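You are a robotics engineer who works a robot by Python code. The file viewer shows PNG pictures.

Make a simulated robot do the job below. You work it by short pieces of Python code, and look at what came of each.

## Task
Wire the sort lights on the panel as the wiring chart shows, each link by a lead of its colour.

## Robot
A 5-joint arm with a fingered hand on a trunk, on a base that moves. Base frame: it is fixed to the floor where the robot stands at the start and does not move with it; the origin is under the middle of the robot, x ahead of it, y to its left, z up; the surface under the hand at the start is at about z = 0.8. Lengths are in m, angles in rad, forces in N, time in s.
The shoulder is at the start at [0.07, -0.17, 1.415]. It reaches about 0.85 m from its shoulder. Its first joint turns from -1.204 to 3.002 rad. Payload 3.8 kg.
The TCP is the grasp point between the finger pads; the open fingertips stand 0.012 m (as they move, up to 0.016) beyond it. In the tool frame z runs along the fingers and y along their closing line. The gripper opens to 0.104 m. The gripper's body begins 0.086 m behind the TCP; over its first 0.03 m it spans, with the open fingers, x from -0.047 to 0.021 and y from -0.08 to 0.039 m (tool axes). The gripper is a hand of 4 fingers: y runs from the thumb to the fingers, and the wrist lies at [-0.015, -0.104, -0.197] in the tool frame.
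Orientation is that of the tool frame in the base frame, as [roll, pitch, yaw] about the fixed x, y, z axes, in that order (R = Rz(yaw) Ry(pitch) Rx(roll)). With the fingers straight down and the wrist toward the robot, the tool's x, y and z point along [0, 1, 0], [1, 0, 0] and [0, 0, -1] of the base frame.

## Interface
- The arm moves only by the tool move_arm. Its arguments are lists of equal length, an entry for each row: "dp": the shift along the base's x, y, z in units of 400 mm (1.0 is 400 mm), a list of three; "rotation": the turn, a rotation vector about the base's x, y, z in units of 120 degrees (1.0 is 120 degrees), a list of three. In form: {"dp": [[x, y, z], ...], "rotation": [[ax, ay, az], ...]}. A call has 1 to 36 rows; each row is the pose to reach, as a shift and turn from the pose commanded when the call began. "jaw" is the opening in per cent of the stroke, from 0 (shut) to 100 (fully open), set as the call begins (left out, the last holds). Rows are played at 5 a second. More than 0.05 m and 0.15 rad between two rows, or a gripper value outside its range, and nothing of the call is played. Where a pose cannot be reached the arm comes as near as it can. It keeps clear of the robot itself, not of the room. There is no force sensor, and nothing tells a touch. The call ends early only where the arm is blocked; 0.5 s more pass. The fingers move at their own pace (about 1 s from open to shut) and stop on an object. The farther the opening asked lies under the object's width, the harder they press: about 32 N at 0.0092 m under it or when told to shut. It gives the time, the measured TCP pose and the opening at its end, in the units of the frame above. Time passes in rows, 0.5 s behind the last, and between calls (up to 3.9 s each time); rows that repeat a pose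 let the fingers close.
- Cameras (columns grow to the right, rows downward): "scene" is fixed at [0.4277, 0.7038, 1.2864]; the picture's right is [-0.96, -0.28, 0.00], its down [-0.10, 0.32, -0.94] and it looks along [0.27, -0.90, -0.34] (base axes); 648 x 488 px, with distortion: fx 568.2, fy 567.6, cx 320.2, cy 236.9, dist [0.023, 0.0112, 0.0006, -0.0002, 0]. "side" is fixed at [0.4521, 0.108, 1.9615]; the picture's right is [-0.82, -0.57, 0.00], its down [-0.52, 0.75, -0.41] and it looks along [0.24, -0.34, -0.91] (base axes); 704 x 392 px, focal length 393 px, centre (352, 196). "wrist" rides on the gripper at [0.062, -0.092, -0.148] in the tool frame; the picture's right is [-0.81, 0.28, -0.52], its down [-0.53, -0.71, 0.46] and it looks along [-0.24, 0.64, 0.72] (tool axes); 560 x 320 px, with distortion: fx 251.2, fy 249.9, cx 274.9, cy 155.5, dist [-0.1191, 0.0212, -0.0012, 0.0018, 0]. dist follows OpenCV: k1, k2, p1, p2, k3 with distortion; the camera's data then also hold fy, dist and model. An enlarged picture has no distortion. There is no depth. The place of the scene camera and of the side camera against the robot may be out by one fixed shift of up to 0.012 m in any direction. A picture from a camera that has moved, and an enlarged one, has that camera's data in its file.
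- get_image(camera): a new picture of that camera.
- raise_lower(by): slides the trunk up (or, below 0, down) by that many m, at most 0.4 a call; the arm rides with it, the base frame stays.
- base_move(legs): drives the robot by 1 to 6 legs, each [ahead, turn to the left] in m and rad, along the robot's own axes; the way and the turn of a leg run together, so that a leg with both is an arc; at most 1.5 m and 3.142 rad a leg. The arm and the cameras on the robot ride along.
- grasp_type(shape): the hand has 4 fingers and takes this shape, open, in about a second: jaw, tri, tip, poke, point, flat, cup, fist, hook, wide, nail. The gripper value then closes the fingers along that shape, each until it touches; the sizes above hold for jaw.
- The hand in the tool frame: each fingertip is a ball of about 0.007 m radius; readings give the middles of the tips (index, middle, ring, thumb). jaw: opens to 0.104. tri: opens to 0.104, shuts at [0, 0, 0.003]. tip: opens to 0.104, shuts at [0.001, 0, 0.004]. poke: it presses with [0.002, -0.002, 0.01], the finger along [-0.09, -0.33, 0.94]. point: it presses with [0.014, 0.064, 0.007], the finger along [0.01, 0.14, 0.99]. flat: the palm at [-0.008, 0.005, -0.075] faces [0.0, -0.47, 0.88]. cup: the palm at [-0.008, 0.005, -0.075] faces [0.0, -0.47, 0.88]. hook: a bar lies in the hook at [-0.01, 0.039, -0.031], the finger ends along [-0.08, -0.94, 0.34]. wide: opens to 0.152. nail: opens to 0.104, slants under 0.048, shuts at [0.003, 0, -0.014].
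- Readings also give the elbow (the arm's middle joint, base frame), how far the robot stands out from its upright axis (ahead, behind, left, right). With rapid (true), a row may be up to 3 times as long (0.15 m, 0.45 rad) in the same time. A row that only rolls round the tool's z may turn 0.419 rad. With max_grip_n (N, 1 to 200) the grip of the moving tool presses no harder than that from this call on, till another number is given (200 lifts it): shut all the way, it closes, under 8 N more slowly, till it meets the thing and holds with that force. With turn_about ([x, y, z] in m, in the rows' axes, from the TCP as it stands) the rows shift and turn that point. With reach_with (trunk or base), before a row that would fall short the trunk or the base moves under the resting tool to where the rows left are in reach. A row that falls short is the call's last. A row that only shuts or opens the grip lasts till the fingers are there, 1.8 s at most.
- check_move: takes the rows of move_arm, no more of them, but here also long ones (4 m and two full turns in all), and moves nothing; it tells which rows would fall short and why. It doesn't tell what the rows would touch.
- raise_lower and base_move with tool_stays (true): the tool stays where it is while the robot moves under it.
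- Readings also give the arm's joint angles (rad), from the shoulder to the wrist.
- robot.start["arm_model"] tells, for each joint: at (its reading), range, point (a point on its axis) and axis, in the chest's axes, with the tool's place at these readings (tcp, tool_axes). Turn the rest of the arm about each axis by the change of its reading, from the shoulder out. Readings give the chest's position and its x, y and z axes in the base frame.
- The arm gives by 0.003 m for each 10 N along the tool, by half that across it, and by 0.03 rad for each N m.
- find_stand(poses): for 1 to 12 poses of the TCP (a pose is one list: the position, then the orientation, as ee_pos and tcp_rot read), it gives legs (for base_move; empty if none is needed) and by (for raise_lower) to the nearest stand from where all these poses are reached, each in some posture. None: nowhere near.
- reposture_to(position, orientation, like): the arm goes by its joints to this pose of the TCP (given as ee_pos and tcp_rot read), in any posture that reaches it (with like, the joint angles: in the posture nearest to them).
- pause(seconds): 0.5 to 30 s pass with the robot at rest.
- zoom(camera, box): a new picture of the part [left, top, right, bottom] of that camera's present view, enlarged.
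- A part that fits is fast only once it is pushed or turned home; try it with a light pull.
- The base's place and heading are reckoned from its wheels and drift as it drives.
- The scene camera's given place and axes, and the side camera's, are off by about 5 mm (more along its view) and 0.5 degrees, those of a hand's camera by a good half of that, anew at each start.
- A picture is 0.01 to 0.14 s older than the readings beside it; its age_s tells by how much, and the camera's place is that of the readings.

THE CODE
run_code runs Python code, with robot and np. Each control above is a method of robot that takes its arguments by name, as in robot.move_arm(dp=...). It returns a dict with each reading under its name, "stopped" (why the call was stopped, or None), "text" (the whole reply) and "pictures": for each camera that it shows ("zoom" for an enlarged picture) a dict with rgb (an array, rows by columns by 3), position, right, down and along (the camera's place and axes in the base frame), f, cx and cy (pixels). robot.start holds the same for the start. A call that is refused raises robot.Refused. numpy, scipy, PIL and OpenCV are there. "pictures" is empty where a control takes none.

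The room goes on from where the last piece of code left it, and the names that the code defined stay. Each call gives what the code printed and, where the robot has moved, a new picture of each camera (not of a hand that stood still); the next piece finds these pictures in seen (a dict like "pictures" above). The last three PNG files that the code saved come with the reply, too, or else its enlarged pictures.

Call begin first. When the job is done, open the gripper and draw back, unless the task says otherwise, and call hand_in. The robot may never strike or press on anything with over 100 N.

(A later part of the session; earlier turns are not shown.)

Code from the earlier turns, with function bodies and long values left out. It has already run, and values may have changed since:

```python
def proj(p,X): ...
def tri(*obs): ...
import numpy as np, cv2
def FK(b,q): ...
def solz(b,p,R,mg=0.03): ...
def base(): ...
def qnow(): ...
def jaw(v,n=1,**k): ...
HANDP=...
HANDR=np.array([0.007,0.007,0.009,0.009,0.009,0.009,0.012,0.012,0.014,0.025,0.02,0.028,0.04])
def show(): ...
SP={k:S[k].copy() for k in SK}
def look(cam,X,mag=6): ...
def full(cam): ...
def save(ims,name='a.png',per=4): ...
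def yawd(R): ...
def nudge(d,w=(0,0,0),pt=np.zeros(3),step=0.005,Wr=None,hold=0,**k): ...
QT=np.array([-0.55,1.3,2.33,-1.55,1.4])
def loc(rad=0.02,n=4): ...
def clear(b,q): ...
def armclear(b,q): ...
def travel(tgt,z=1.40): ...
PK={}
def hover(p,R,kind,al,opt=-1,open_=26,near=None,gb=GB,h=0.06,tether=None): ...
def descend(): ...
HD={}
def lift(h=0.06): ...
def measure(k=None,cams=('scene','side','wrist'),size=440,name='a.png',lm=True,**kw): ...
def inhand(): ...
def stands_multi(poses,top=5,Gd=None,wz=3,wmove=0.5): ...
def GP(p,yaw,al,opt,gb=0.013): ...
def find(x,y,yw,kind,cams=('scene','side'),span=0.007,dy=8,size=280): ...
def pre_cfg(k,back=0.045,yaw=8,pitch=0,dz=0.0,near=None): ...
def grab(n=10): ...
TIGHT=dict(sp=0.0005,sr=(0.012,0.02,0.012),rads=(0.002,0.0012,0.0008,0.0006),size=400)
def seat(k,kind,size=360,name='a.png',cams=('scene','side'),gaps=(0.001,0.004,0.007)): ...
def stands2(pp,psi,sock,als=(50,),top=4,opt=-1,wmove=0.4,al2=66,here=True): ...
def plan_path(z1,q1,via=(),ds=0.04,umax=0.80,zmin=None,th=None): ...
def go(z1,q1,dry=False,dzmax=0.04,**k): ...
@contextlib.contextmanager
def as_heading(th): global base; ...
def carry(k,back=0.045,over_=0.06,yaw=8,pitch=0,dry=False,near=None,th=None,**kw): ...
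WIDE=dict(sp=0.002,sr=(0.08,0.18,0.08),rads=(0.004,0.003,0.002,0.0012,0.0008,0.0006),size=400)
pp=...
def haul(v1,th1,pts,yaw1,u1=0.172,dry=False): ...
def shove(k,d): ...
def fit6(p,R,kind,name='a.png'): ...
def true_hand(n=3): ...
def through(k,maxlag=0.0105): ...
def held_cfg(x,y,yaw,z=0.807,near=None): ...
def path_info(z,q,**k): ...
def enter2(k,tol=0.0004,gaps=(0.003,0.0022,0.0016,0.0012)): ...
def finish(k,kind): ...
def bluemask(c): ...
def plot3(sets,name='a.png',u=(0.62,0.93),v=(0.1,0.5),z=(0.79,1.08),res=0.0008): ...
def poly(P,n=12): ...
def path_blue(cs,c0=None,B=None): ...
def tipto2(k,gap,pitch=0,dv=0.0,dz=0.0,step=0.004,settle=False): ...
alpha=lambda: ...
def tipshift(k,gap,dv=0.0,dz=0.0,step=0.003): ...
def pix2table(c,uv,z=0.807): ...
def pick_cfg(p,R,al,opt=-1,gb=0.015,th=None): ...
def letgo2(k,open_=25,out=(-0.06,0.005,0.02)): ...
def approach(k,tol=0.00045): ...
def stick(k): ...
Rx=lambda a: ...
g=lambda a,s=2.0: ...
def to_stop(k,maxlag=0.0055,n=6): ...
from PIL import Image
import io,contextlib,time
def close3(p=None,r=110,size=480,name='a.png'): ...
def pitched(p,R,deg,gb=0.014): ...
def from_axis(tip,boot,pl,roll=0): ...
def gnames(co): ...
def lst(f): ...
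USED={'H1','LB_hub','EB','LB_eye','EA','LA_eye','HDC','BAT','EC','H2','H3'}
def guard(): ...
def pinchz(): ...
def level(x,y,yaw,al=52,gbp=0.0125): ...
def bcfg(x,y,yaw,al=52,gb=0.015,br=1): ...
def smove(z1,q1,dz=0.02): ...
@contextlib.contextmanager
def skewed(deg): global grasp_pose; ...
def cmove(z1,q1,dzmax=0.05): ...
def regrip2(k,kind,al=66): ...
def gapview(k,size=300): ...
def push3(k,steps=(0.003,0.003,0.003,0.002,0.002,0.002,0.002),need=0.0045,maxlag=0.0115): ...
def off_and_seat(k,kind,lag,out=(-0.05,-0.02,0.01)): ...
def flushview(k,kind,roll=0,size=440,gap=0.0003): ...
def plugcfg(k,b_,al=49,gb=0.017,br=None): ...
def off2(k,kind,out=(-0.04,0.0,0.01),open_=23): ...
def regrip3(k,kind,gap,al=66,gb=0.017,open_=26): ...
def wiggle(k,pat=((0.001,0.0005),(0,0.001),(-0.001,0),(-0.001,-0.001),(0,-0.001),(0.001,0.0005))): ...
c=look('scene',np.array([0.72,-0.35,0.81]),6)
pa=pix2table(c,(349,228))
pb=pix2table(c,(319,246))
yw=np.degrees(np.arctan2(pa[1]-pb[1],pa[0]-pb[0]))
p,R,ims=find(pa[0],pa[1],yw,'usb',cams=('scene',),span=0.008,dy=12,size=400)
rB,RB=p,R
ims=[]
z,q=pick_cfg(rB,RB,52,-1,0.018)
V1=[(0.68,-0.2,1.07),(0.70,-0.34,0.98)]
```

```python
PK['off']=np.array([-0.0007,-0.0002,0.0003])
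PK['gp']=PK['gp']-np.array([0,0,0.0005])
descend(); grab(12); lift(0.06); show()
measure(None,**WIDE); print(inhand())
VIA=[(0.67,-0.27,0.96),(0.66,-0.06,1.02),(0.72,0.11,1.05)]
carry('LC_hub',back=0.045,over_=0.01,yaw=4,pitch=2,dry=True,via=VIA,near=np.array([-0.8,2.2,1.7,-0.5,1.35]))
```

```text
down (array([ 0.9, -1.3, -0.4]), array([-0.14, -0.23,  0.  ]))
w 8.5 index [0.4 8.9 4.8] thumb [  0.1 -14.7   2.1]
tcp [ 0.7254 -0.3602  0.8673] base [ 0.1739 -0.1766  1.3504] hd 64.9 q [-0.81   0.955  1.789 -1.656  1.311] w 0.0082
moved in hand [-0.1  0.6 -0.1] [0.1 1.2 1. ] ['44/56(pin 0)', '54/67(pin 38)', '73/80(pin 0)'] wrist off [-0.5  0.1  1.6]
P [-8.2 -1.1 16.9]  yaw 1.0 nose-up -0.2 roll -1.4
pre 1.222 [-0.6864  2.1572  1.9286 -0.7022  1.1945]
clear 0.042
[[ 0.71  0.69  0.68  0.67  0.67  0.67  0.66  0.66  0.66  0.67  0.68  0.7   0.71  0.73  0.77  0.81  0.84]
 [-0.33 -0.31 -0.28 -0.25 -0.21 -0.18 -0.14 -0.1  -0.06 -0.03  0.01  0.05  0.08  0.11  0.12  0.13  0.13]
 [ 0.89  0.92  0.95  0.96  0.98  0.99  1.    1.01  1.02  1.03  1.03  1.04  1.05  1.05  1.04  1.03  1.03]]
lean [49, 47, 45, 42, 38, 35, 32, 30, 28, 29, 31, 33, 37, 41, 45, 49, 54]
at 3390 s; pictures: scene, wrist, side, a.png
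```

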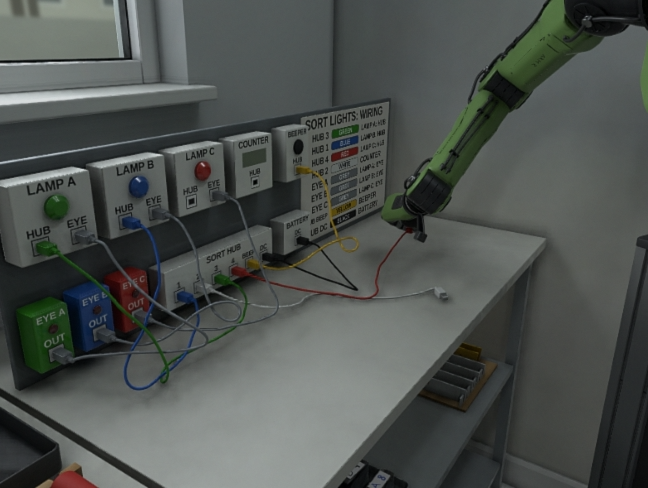

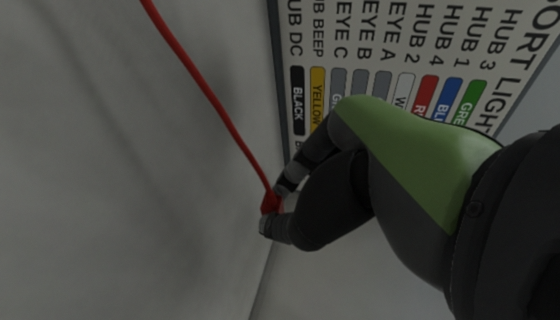

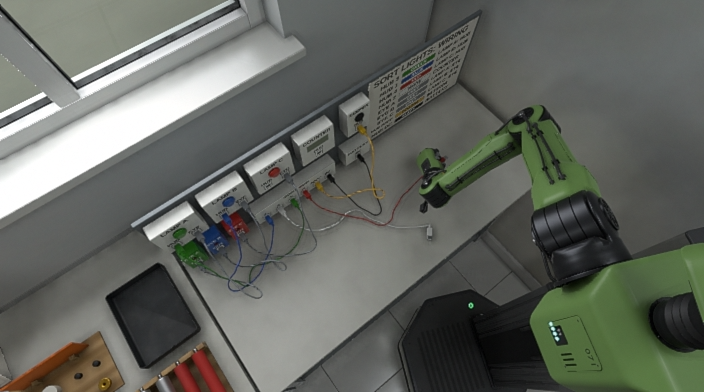

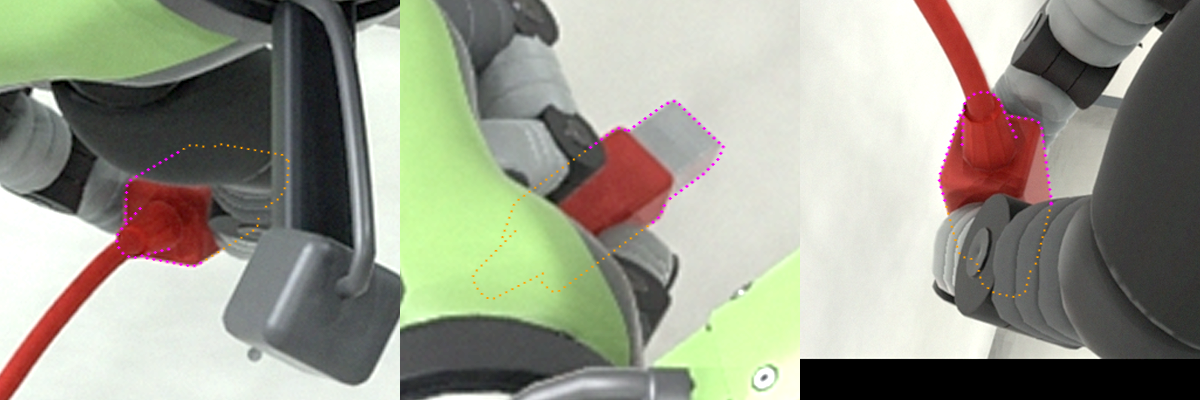

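```python
carry('LC_hub',back=0.045,over_=0.01,yaw=4,pitch=2,via=VIA,near=np.array([-0.8,2.2,1.7,-0.5,1.35]))
loc(0.008); HD['off']=np.zeros(3)
show(); measure('LC_hub',**WIDE); print(alpha(),inhand())
```

```text
pre 1.222 [-0.6864  2.1572  1.9286 -0.7022  1.1945]
loc (9, 9, 0.06) shift [ 1.4 -1.5  1.1] [-0.1  -0.1  -0.09]
tcp [0.8454 0.1343 1.0181] base [ 0.1759 -0.1762  1.2219] hd 64.8 q [-0.684  2.155  1.929 -0.7    1.194] w 0.0061
landmarks (10, 11, 0.03) off [0.3 0.3 1.2] [-0.16 -0.13  0.03]
moved in hand [ 0.2 -0.1  2.6] [-2.9 -9.1 -3.2] ['70/105(pin 27)', '51/62(pin 39)', '79/85(pin 0)'] wrist off [ 0.2 -0.1 -0. ]
tip-socket (u,v,z) mm [-29.4  -0.1   4.3] face [-42.3  -0.4   1.7] yaw 1.3 nose-up 11.1 roll -3.4
54.13223483462074 P [-10.4  -1.2  15.6]  yaw -1.6 nose-up 8.9 roll -4.9
at 3425 s; pictures: scene, wrist, side, a.png
```

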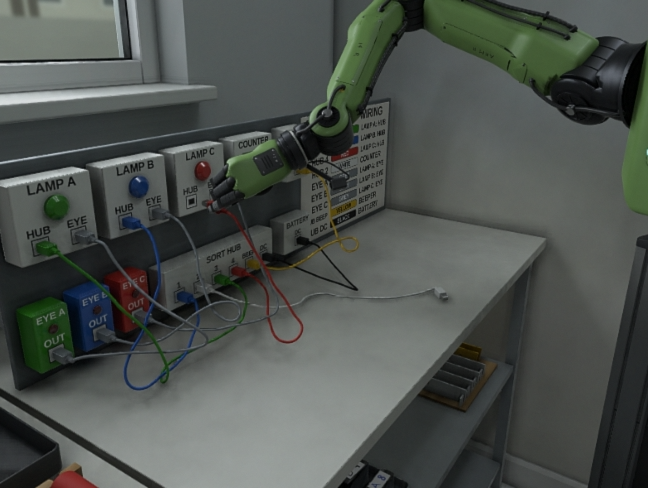

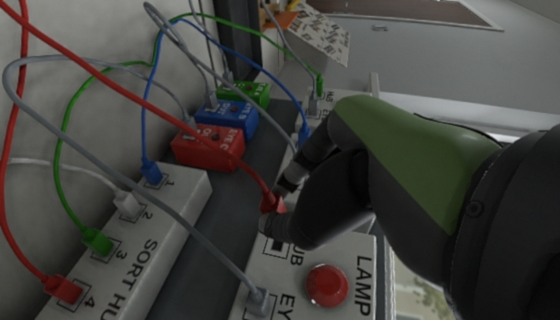

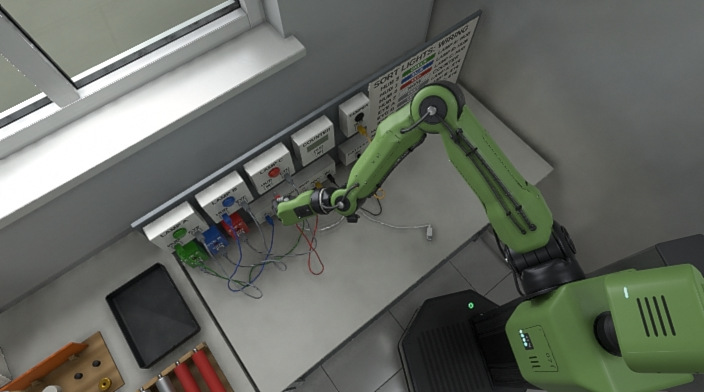

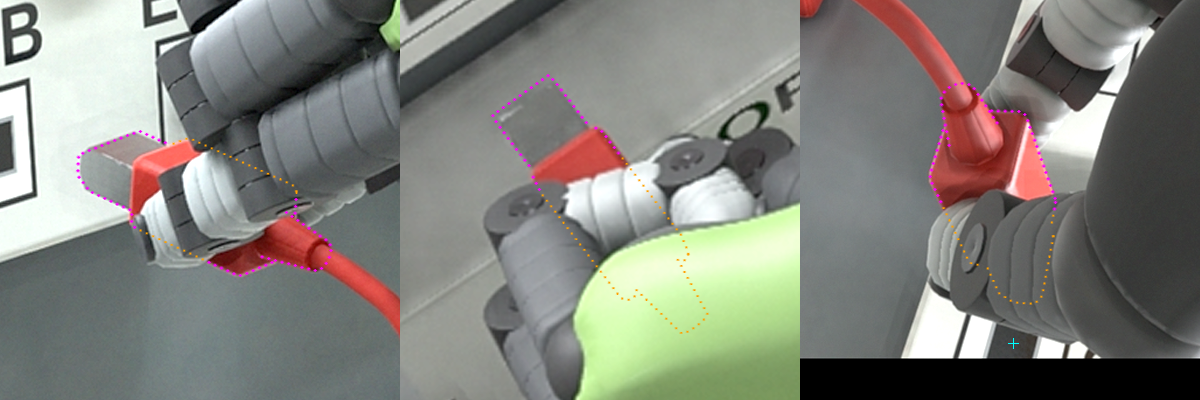

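```python
measure('LC_hub',**TIGHT)
print(pre_cfg('LC_hub',0.02,0,0,near=qnow()),pre_cfg('LC_hub',0.0,0,0,near=qnow()))
okA=approach('LC_hub',0.0004); print(okA); show(); print(alpha(),inhand())
```

```text
landmarks (10, 11, 0.03) off [0.3 0.3 1.2] [-0.16 -0.13  0.03]
moved in hand [ 0.1 -0.1  0.2] [-0.2 -0.1 -0.1] ['79/106(pin 30)', '52/63(pin 43)', '79/83(pin 0)'] wrist off [ 0.1 -0.  -0. ]
tip-socket (u,v,z) mm [-29.4  -0.    4.5] face [-42.4  -0.3   1.9] yaw 1.3 nose-up 11.2 roll -3.6
(1.2357153442835191, array([-0.6795,  2.1102,  1.7722, -0.4274,  1.3195])) (1.2274398404573428, array([-0.6804,  2.1134,  1.6958, -0.3514,  1.3227]))
aligned tip [-14.3   1.5  -2.7] face -27.5 yaw 0.1 nose-up 0.7 roll 1.7 | [ 0.1 -0.1  0.1] [ 0.8 -0.4 -0.1] ['89/113(pin 27)', '22/26(pin 22)', '76/82(pin 0)']  LM
8 tip [-6.3 -1.6  0.6] face -19.5 yaw 0.0 nose-up 1.1 roll 1.3 | [ 0.2  0.  -0. ] [ 0.1 -0.3 -0.4] ['78/113(pin 19)', '20/22(pin 20)', '78/84(pin 0)']  
near tip [-6.6  0.8  1. ] face -19.8 yaw -0.0 nose-up 1.2 roll 1.3 | [-0.   0.1  0.1] [ 0.2 -0.2  0.1] ['79/109(pin 24)', '18/20(pin 18)', '76/83(pin 0)']  
near tip [-3.9  1.4  0.5] face -17.1 yaw 0.8 nose-up 1.3 roll 1.5 | [ 0.   0.1 -0. ] [0.1 0.1 0.4] ['89/103(pin 24)', '20/24(pin 20)', '76/83(pin 0)']  LM
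near tip [-3.2 -0.1 -0.7] face -16.4 yaw 0.3 nose-up 1.2 roll 1.3 | [-0.4 -0.3  0.1] [-0.1 -0.1 -0.4] ['80/106(pin 23)', '15/23(pin 15)', '81/84(pin 0)']  LM
near tip [-1.8  0.2  0.2] face -15.0 yaw 0.2 nose-up 1.3 roll 1.4 | [-0.  -0.1  0. ] [ 0.1 -0.1 -0. ] ['80/106(pin 21)', '22/24(pin 22)', '78/85(pin 0)']  LM
True
tcp [0.8742 0.1332 1.0202] base [ 0.1753 -0.1768  1.2309] hd 64.8 q [-0.661  2.096  1.754 -0.398  1.293] w 0.0061
43.84739274363189 P [-10.8  -1.5  15.3]  yaw -1.9 nose-up 9.9 roll -4.0
at 3432 s; pictures: scene, wrist, side, a.png
```

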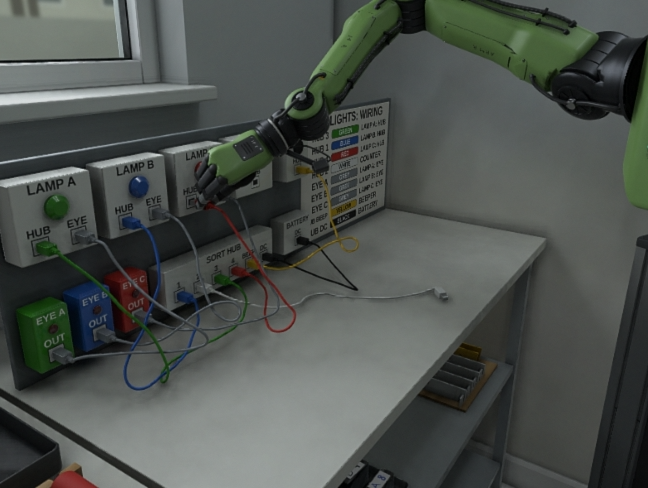

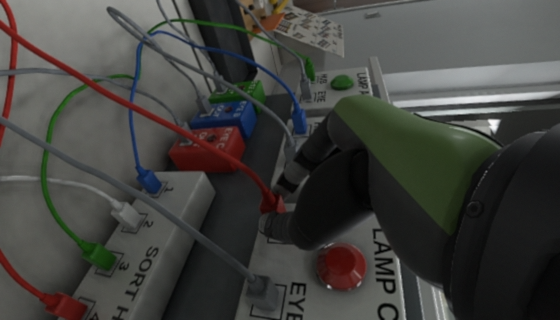

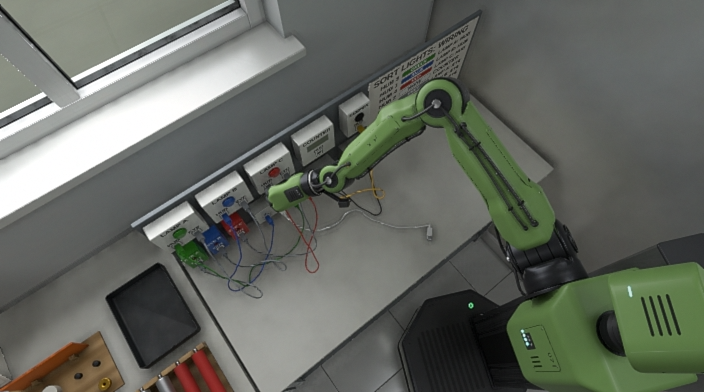

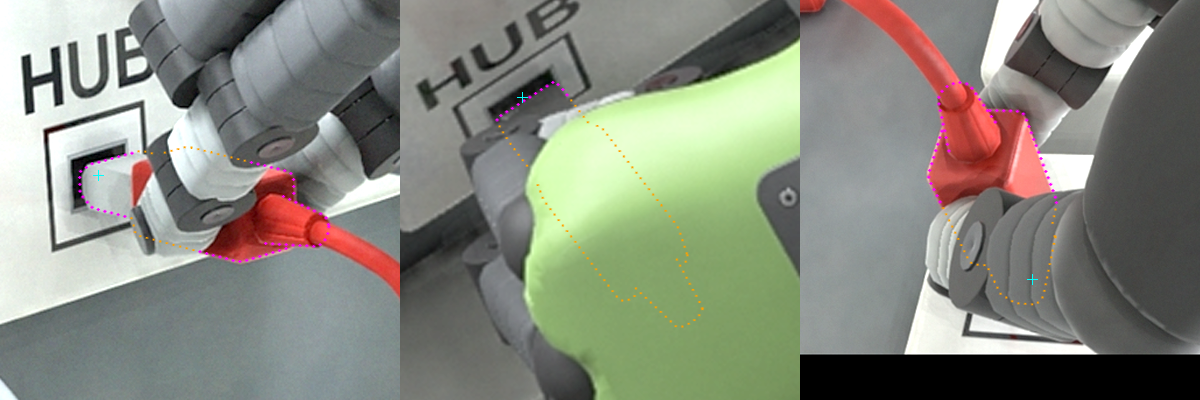

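```python
okS=stick('LC_hub'); print(okS)
if okS: to_stop('LC_hub',0.005)
show()
```

```text
entered tip [ 2.4 -0.2  0.3] face -10.7 yaw 0.1 nose-up 2.9 roll 1.1 | [-0.8  0.1  0.2] [ 0.1 -1.6  0.1] ['72/79(pin 5)', '0/0(pin 0)', '79/86(pin 0)']  LM
w 7.5 index [ 1.2 10.7  4.5] thumb [  0.7 -13.4   3.1]
True
cmd 6.5 tip [ 3.4 -0.2  0.1] face -9.8 yaw 0.6 nose-up -1.5 roll 1.4 | [-0.5  0.2 -1.1] [0.6 4.3 0.4] ['70/83(pin 8)', '0/0(pin 0)', '78/88(pin 0)']  LM
    w 7.1 index [1.4 9.3 5.3] thumb [  0.7 -13.4   3.1]
cmd 8.5 tip [ 6.  -0.1  0.3] face -7.2 yaw 0.0 nose-up 1.1 roll 0.9 | [ 0.5 -0.2  0.8] [-0.6 -2.5 -0.6] ['66/73(pin 0)', '0/0(pin 0)', '79/84(pin 0)']  LM
    w 7.1 index [1.4 9.3 5.3] thumb [  0.7 -13.4   3.1]
cmd 10.5 tip [ 6.6 -0.2  0. ] face -6.6 yaw 0.2 nose-up -0.6 roll 0.9 | [-0.5 -0.1 -0.4] [0.  1.6 0.2] ['67/79(pin 1)', '0/0(pin 0)', '80/85(pin 0)']  LM
    w 7.1 index [1.4 9.3 5.3] thumb [  0.7 -13.4   3.1]
cmd 12.5 tip [ 7.2 -0.2  0. ] face -6.0 yaw -0.3 nose-up -0.8 roll 1.3 | [-0.3 -0.1 -0.2] [ 0.4  0.1 -0.3] ['67/78(pin 0)', '0/0(pin 0)', '82/86(pin 0)']  LM
    w 7.1 index [1.4 9.3 5.3] thumb [  0.7 -13.4   3.1]
tcp [0.8848 0.135  1.0222] base [ 0.1739 -0.1764  1.23  ] hd 64.8 q [-0.681  2.112  1.7   -0.353  1.316] w 0.0071
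at 3437 s; pictures: scene, wrist, side, a.png
```

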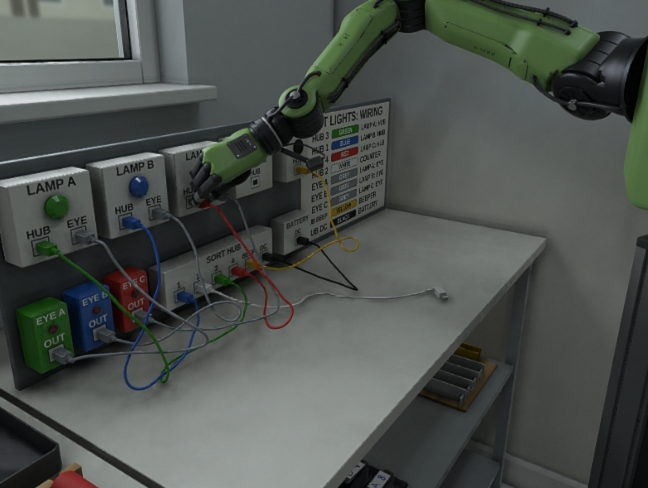

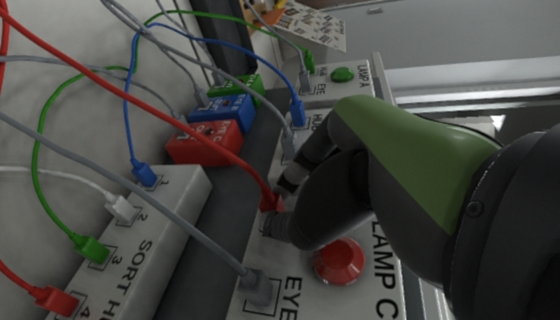

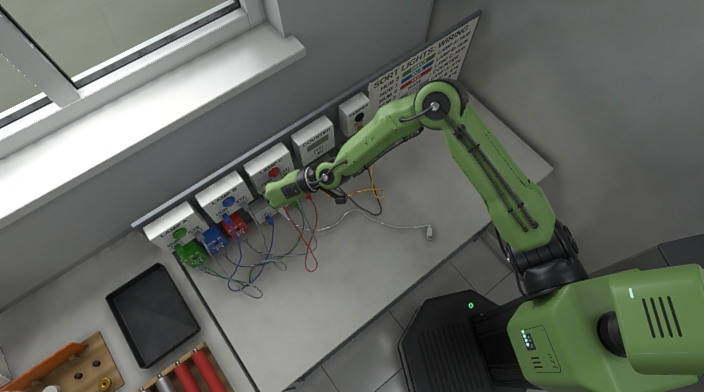

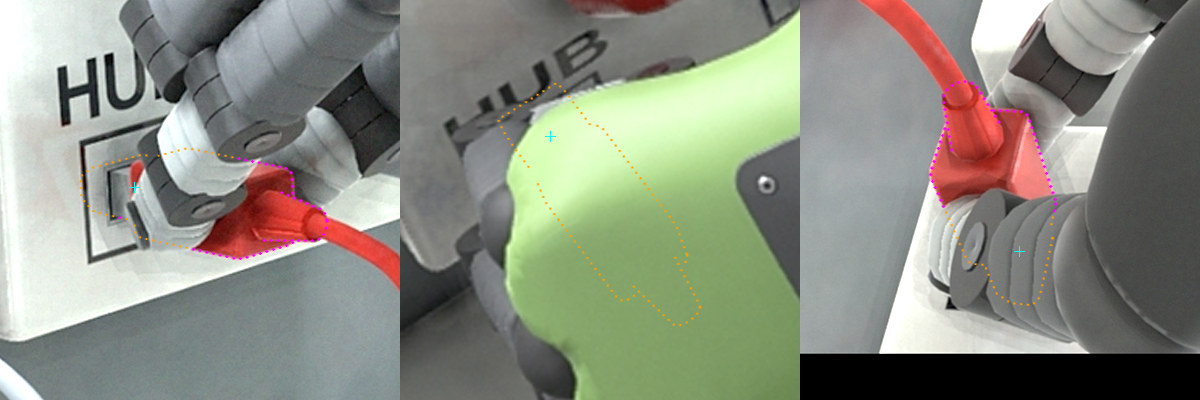

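```python
nudge(np.array([-0.002,0,0]),pt=HD['P'],step=0.002)
jaw(25,4); nudge(np.array([-0.022,0,0.016]),step=0.006); lift(0.015); USED.add('LC_hub')
_=seat('LC_hub','usb',cams=('scene','side'),name='b.png')
gap=SP['LC_hub'][0]-HD['seat'][0][0]; print(gap, plugcfg('LC_hub',base()[:3],66), qnow(), base()[3])
```

```text
LC_hub face [-5.9 -0.2  0.2] yaw 1.0 nose-up -0.5 roll 2.1 ['111/118(pin 4)', '1/2(pin 1)']
0.005892214661069928 [(1.31, array([ 0.14,  0.75,  1.71, -0.78, -0.52]), 'd1.2'), (1.184, array([-0.7 ,  2.22,  1.89, -0.85,  1.13]), 'd0.6')] [-0.583  2.023  1.827 -0.464  1.204] 1.2468
at 3442 s; pictures: scene, wrist, side, b.png
```

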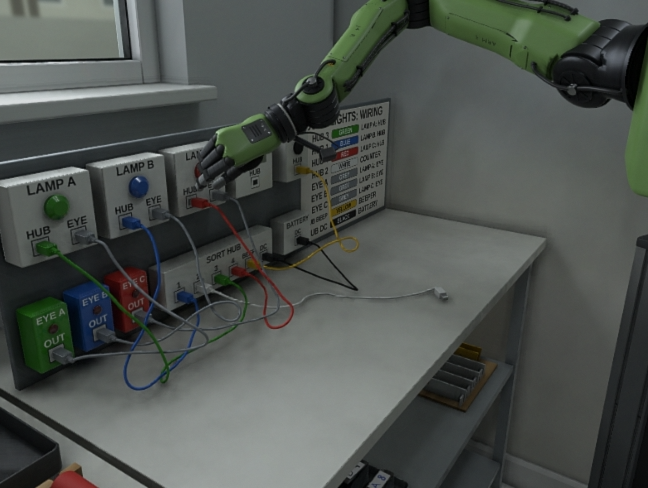

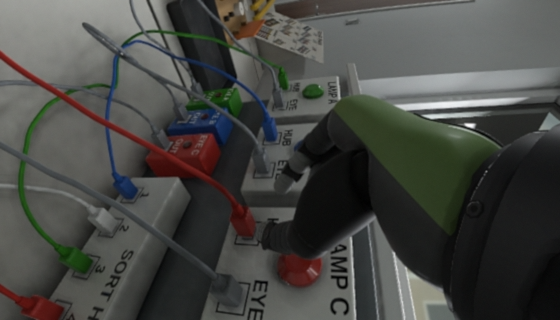

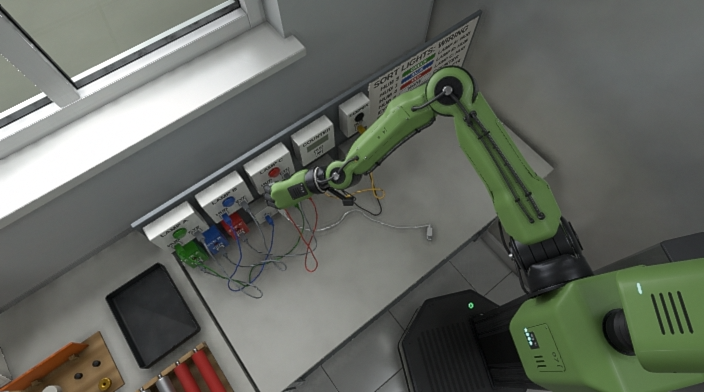

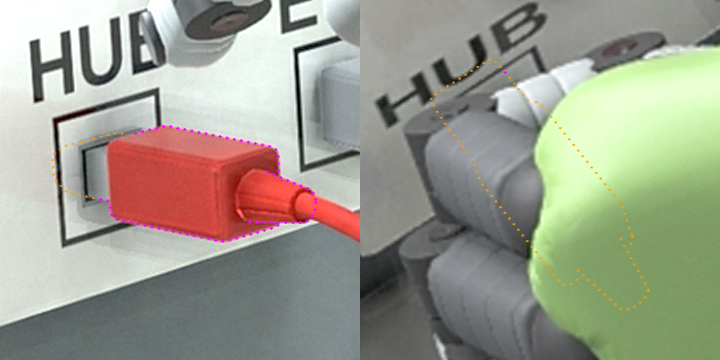

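```python
regrip3('LC_hub','usb',gap,al=64,open_=24); show()
grab(16)
push3('LC_hub',steps=(0.003,0.003,0.003,0.002,0.002,0.002,0.002),maxlag=0.0095)
```

```text
err [10.5  0.3  0.4] (17, 17, 0.03)
err [10.6 -0.3  0.4] (19, 19, 0.03)
err [ 6.1 -0.4 -1. ] (10, 10, 0.04)
err [ 1.5 -0.8  0.9] (13, 13, 0.04)
err [0.3 0.9 0.1] (10, 10, 0.03)
tcp [0.8829 0.1339 1.0192] base [ 0.1754 -0.1772  1.1936] hd 64.8 q [-0.717  2.213  1.868 -0.812  1.154] w 0.0261
w 12.3 index [ 1.1 11.1  3.2] thumb [  0.9 -13.4   1.9]
cmd 3.0 moved [ 0.2 -0.6  0.6] lag 2.8 w 12.3 index [ 1.1 11.1  3.2] thumb [  0.9 -13.4   1.9]
cmd 6.0 moved [ 0.8 -1.  -0.1] lag 5.2 w 12.4 index [ 1.1 11.1  3.2] thumb [  0.9 -13.4   1.9]
cmd 9.0 moved [ 2.7 -0.9 -0.1] lag 6.3 w 12.6 index [ 1.1 11.1  3.2] thumb [  0.2 -12.4   2.3]
cmd 11.0 moved [2.3 0.5 0.2] lag 8.7 w 12.7 index [ 1.1 11.1  3.2] thumb [  0.2 -12.4   2.3]
cmd 13.0 moved [ 6.9  0.5 -0.7] lag 6.1 w 12.7 index [ 1.1 11.1  3.2] thumb [  0.2 -12.4   2.3]
cmd 15.0 moved [ 7.2  0.2 -0.2] lag 7.8 w 12.7 index [ 1.1 11.1  3.2] thumb [  0.2 -12.4   2.3]
cmd 17.0 moved [ 7.  -0.4  0.6] lag 10.0 w 12.7 index [ 1.1 11.1  3.2] thumb [  2.3 -13.5   1.8]
at 3462 s; pictures: scene, wrist, side, a.png
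```

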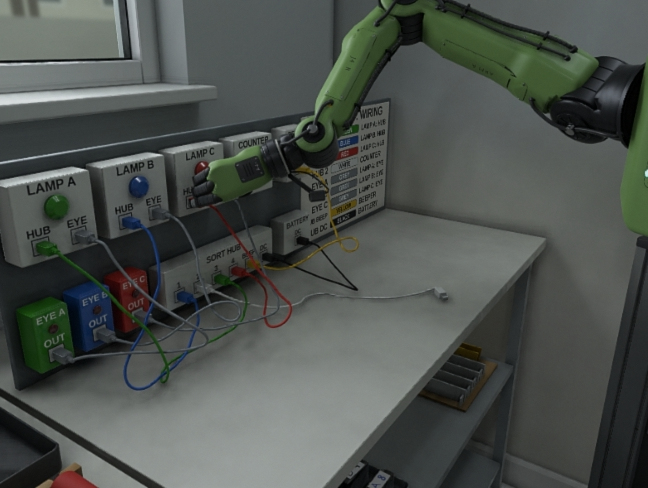

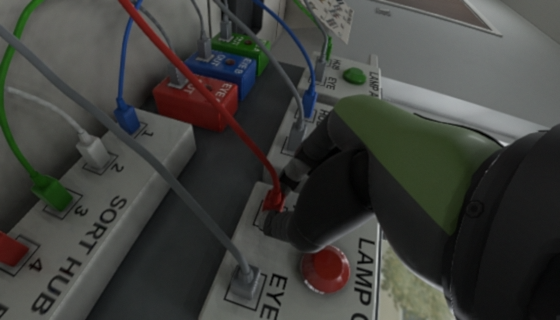

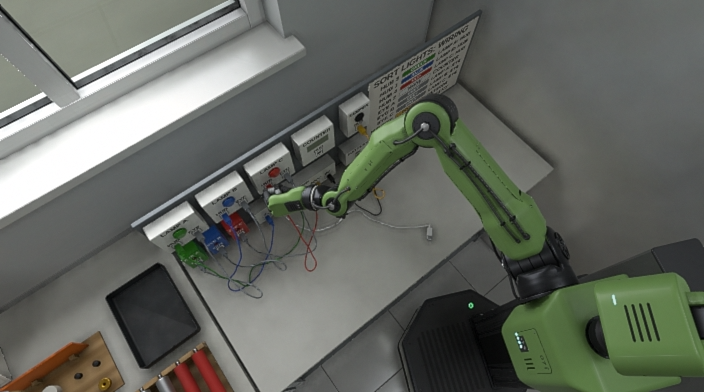

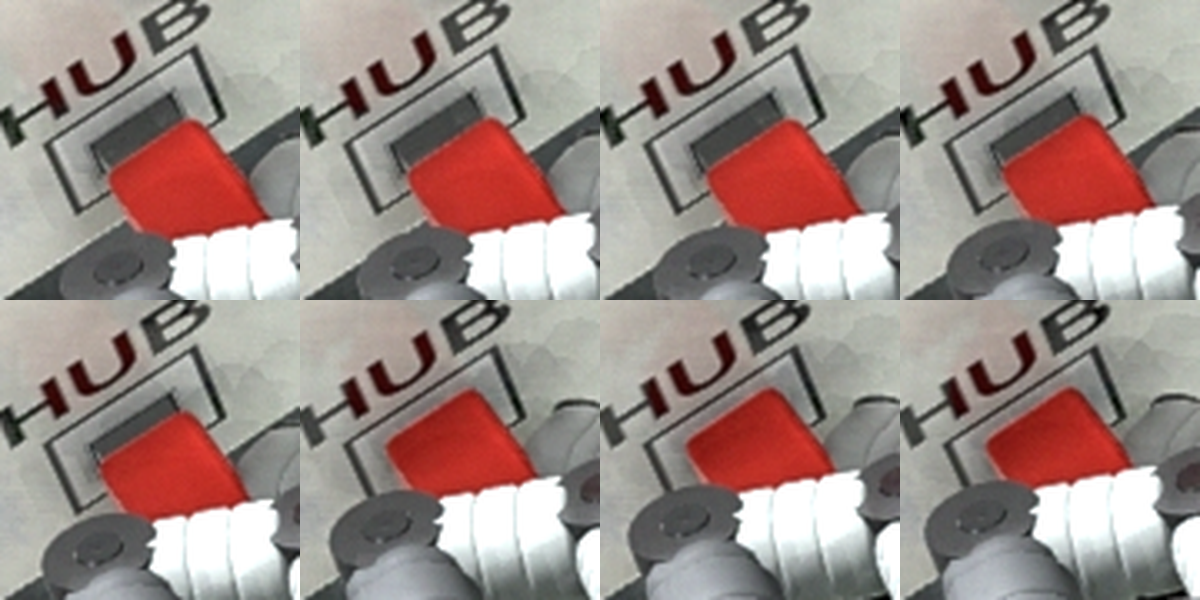

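```python
def off3():
    lag=max(0,HD['lag']-0.003)
    nudge(np.array([-lag,0.15*lag,-0.1*lag]),pt=HD['P'],step=0.002)
    jaw(24,4); nudge(np.array([-0.024,0,0.010]),step=0.006); lift(0.035); nudge(np.array([-0.03,0,0.01]),step=0.01)
off3()
_=seat('LC_hub','usb',cams=('scene','side'),name='b.png')
assert go(1.42,QT,via=[(0.76,0.07,1.10)])
loc(0.01)
_=seat('LC_hub','usb',cams=('scene','side'),name='b.png')
c=look('scene',np.array([0.68,-0.06,0.82]),3); Image.fromarray(g(c['rgb'])).resize((972,732),Image.LANCZOS).save('a.png')
```

```text
LC_hub face [-0.3  0.   0.1] yaw 0.1 nose-up -0.1 roll 0.8 ['109/113(pin 0)', '63/103(pin 2)']
loc (12, 12, 0.02) shift [-0.8  1.4 -0.2] [-0.12  0.1   0.1 ]
LC_hub face [-0.3 -0.   0.1] yaw 0.0 nose-up -0.1 roll 0.6 ['109/112(pin 0)', '91/129(pin 1)']
at 3484 s; pictures: scene, wrist, side, b.png, a.png
```

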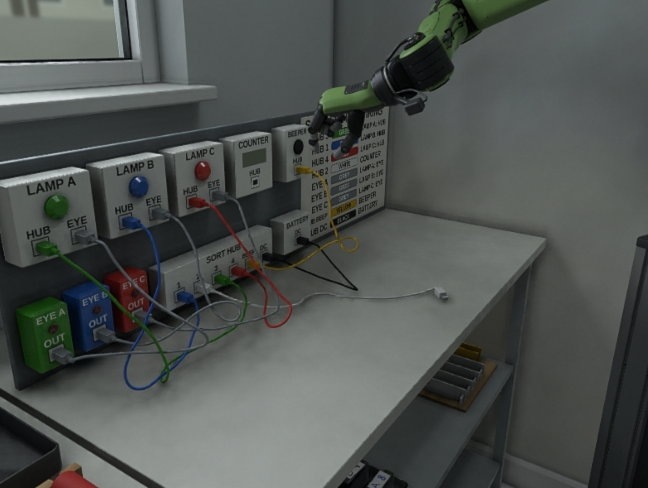

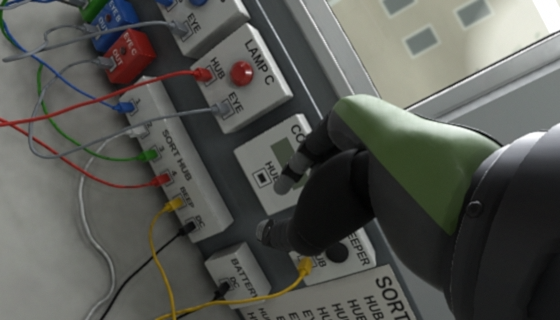

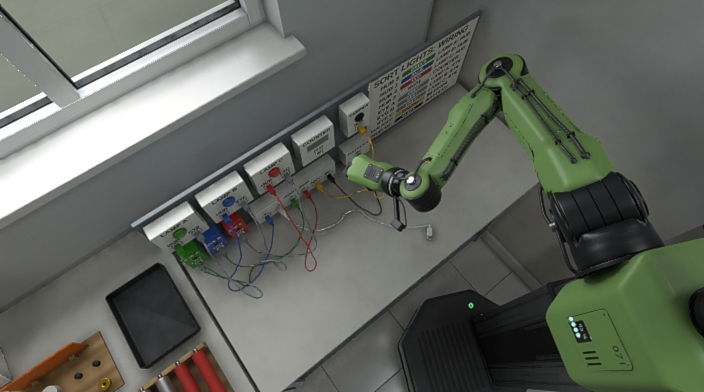

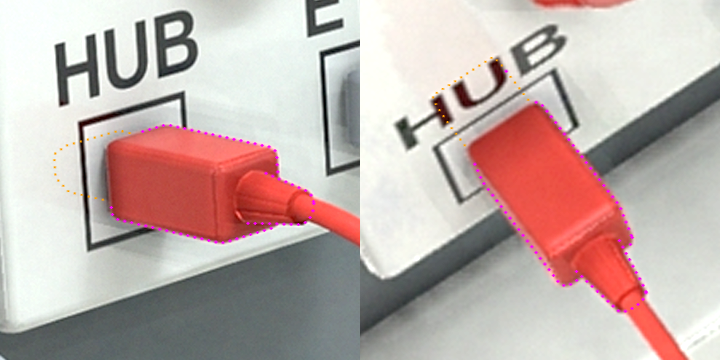

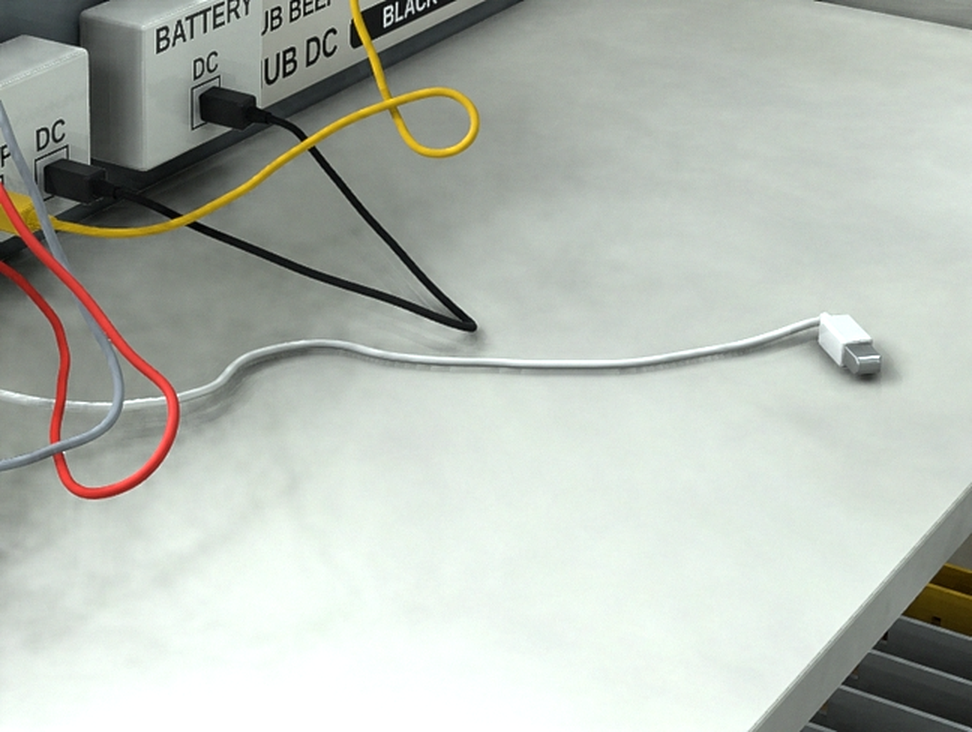

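```python
c=look('side',np.array([0.575,-0.195,0.807]),6)
p,R,ims=find(0.567,-0.187,135,'usb',cams=('scene','side'),span=0.012,dy=15,size=400)
save(ims,'a.png',3); wp,Rw=p,R
s=io.StringIO()
stands_multi([[GP(wp,yawd(Rw),50,-1,0.018)]],top=3)
for opt,al in ((1,8),(-1,8),(-1,20),(-1,35)):
    print(opt,al); stands_multi([[GP(wp,yawd(Rw),al,opt,0.014)]],top=3)
```

```text
plug [ 0.5673 -0.1879  0.807 ] 135.1 [0.66, 0.62]
0.56 stand 0.18 -0.36 55 [['1.06b m0.21 e1.75']]
0.57 stand 0.10 -0.36 55 [['1.02b m0.21 e1.42']]
0.59 stand 0.14 -0.36 55 [['1.05b m0.21 e1.59']]
1 8
0.05 stand 0.18 -0.18 60 [['1.42a m0.30 e1.67']]
0.07 stand 0.14 -0.24 65 [['1.40a m0.35 e1.71']]
0.08 stand 0.18 -0.21 60 [['1.40a m0.30 e1.82']]
-1 8
0.93 stand 0.10 0.03 20 [['1.43a m0.24 e0.73']]
1.02 stand 0.18 0.27 5 [['1.39a m0.32 e0.78']]
1.07 stand 0.14 0.09 15 [['1.43a m0.20 e0.90']]
-1 20
1.52 stand 0.18 0.09 10 [['1.45a m0.26 e0.62']]
1.68 stand 0.18 -0.03 15 [['1.47a m0.26 e0.62']]
1.75 stand 0.18 0.24 5 [['1.37a m0.22 e0.61']]
-1 35
2.40 stand 0.18 -0.36 60 [['0.76b m0.13 e1.68']]
2.77 stand 0.18 -0.33 55 [['0.77b m0.07 e1.72']]
at 3484 s; pictures: a.png
```

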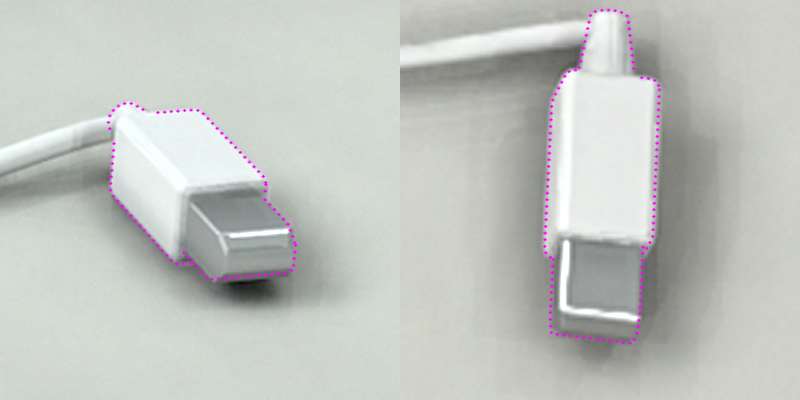

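```python
cs_,cd_=full('scene'),full('side')
for a_,b2 in [((291,310),(316,262)),((275,329),(312,271)),((245,250),(296,225)),((266,300),(312,225))]:
    print(tri((cs_,np.array(a_,float)),(cd_,np.array(b2,float))))
OB=np.array([(0.86,-0.173,1.015),(0.83,-0.17,0.995),(0.81,-0.17,0.97),(0.79,-0.165,0.94),(0.78,-0.16,0.915),(0.76,-0.15,0.885),(0.737,-0.14,0.895),(0.755,-0.13,0.9),(0.77,-0.12,0.885),(0.80,-0.07,0.86),
 (0.68,0.11,0.88),(0.68,0.13,0.86),(0.72,0.11,0.92),(0.77,0.12,0.96),(0.72,0.10,0.85),(0.78,0.06,0.85),(0.76,0.1,0.89),(0.80,0.085,0.95),
 (0.72,-0.11,0.805),(0.78,-0.15,0.825),(0.78,-0.075,0.825)])
def obclear(b_,q_):
    p_,R_,(S_,E_,W_)=FK(b_,q_)
    P_=np.vstack([p_+HANDP@R_.T,[W_],[E_+s_*(W_-E_) for s_ in (0,0.25,0.5,0.75)]]); r_=np.r_[HANDR,0.057,[0.058]*4]
    return float((np.linalg.norm(P_[:,None]-OB[None],axis=2)-r_[:,None]).min())
for v_ in (-0.30,-0.338):
  for th in (48,52,55,58):
    b_=np.array([0.177,v_,np.radians(th)])
    for sk in (0,-10):
        with skewed(sk): gp_,gR_=GP(wp,yawd(Rw),52,-1,0.018)[:2]
        print(v_,th,sk,[(round(s_[0],3),s_[1].round(2),'cl %.3f ob %.3f'%(clear(np.r_[b_,s_[0]],s_[1]),obclear(np.r_[b_,s_[0]],s_[1])),armclear(np.r_[b_,s_[0]],s_[1])) for s_ in solz(b_,gp_,gR_,0.04) if s_[0]>0.9])
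```

```text
(array([0.6947, 0.1411, 0.8753]), np.float64(0.0020859635415224997))
(array([0.6947, 0.1681, 0.8518]), np.float64(0.007090723319664053))
(array([0.793 , 0.1319, 0.9523]), np.float64(0.0005049515000657372))
(array([0.8017, 0.0789, 0.8394]), np.float64(0.006002883778670879))
-0.3 48 0 [(1.091, array([-1.04,  2.41,  1.72,  1.29, -0.73]), 'cl 0.002 ob 0.016', array([0.021, 0.208, 0.115, 0.088]))]
-0.3 48 -10 [(1.089, array([-0.97,  2.28,  1.79,  1.2 , -0.62]), 'cl 0.002 ob 0.048', array([0.021, 0.209, 0.133, 0.088]))]
-0.3 52 0 []
-0.3 52 -10 [(1.138, array([-1.1 ,  2.21,  1.73,  1.14, -0.7 ]), 'cl 0.002 ob 0.048', array([0.021, 0.199, 0.128, 0.088]))]
-0.3 55 0 []
-0.3 55 -10 []
-0.3 58 0 []
-0.3 58 -10 []
-0.338 48 0 []
-0.338 48 -10 []
-0.338 52 0 [(1.056, array([-0.92,  2.37,  1.74,  1.32, -0.62]), 'cl 0.002 ob 0.016', array([0.021, 0.21 , 0.118, 0.088]))]
-0.338 52 -10 [(1.066, array([-0.88,  2.24,  1.81,  1.2 , -0.52]), 'cl 0.002 ob 0.048', array([0.021, 0.205, 0.135, 0.088]))]
-0.338 55 0 [(1.108, array([-1.06,  2.31,  1.69,  1.26, -0.7 ]), 'cl 0.002 ob 0.016', array([0.021, 0.2  , 0.113, 0.088]))]
-0.338 55 -10 [(1.112, array([-1.  ,  2.18,  1.76,  1.15, -0.6 ]), 'cl 0.002 ob 0.048', array([0.021, 0.197, 0.13 , 0.088]))]
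-0.338 58 0 []
-0.338 58 -10 [(1.142, array([-1.08,  2.13,  1.72,  1.12, -0.66]), 'cl 0.002 ob 0.048', array([0.021, 0.192, 0.127, 0.088]))]
at 3484 s; pictures: none, as the robot has not moved
```

```python
travel((0.177,-0.337,54),1.42)
OB[10:13]=[(0.695,0.14,0.875),(0.695,0.165,0.85),(0.74,0.135,0.92)]
with skewed(-7):
    z,q=bcfg(wp[0],wp[1],yawd(Rw),52,0.018)
print(z,q)
V1=[(0.66,-0.22,1.06),(0.58,-0.2,0.98)]
pp=plan_path(z+0.06,q,via=V1)
print(type(pp),len(pp),[np.shape(x_) for x_ in pp]); lst(go)
```

```text
Traceback (most recent call last):
  File "code375", line 1, in <module>
    travel((0.177,-0.337,54),1.42)
    ~~~~~~^^^^^^^^^^^^^^^^^^^^^^^^
AssertionError: (np.float64(101.24466546905208), np.float64(0.02974975576960276))
at 3486 s; pictures: scene, wrist, side
```

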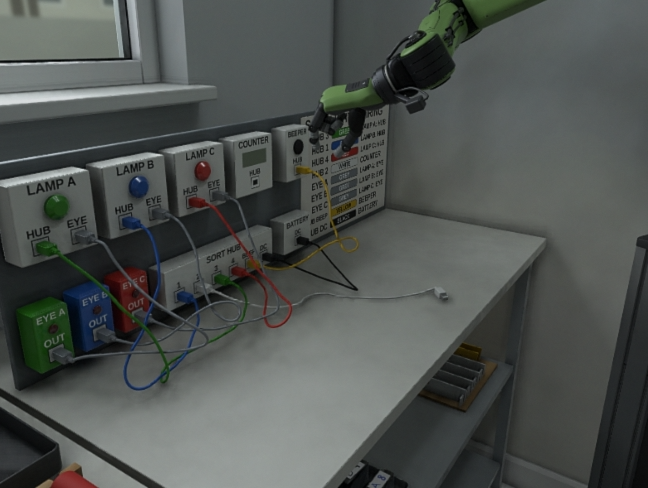

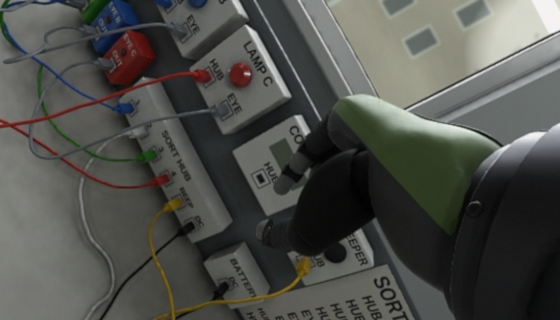

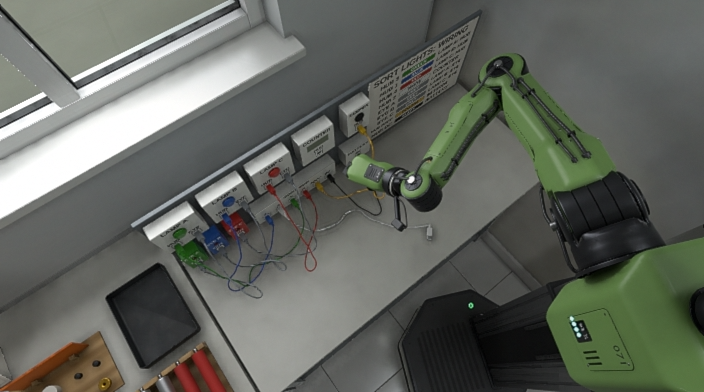

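```python
travel((0.177,-0.337,66),1.42)
OB[10:13]=[(0.695,0.14,0.875),(0.695,0.165,0.85),(0.74,0.135,0.92)]
with as_heading(54), skewed(-7):
    z,q=bcfg(wp[0],wp[1],yawd(Rw),52,0.018)
print(z,q)
V1=[(0.64,-0.22,1.06),(0.58,-0.2,0.98)]
pp=plan_path(z+0.06,q,via=V1,th=54)
print(type(pp),len(pp),[np.shape(x_) for x_ in pp]); lst(go)
```

```text
legs [[0.0, 0.447], [-0.16, 0.0], [0.0, -0.428]]
loc (13, 13, 0.04) shift [ 0.1 -2.3 -0.4] [-0.32 -0.01 -0.  ]
loc (9, 9, 0.04) shift [-0.1  0.1 -0.5] [-0.32 -0.03 -0.02]
tcp [ 0.7478 -0.1931  1.0996] base [ 0.1761 -0.3372  1.4241] hd 66.1 q [-0.552  1.293  2.321 -1.534  1.395] w 0.024
0.8209178480464568 [-0.1668  2.1931  1.793   1.6736  0.0373]
<class 'tuple'> 5 [(19, 7), (), (19, 3), (), (19,)]

40: plan_path + NULL z1, q1 build_tuple build_map k dict_merge call_function_ex unpack_sequence cs, cl P, ce =>lean 
41: dry to_bool to L1 cl min + NULL 0.018 ce 0.002 - call bool(<) to L3 
42: print + NULL 'clear %.3f' cl % call pop_top print + NULL P T round + NULL|self 2 call call pop_top print + NULL 'lean' lean call pop_top 
43: dry to_bool to L2 RuntimeError + NULL 'path not clear' call raise_varargs 
44: True 
45: cs get_iter to L7 =>c 
46: k get + NULL|self 'th' call to L5 abs + NULL c 6 binary_subscr base + NULL call 2 binary_subscr - call 0.012 bool(>) to L5 
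47: upd + NULL robot base_move + NULL|self 0 float + NULL c 6 binary_subscr base + NULL call 2 binary_subscr - call build_list build_list ('legs',) call_kw call =>r 
48: r 'stopped' binary_subscr to_bool to L5 print + NULL 'STOPPED' r 'stopped' binary_subscr call pop_top pop_top False 
49: cmove + NULL c 0 binary_subscr c 1 6 binary_slice dzmax call to_bool to L6 to L4 pop_top False 
45: end_for pop_top 
50: True
at 3491 s; pictures: scene, wrist, side, 6791_zoom.png, 6792_zoom.png, 6793_zoom.png
```

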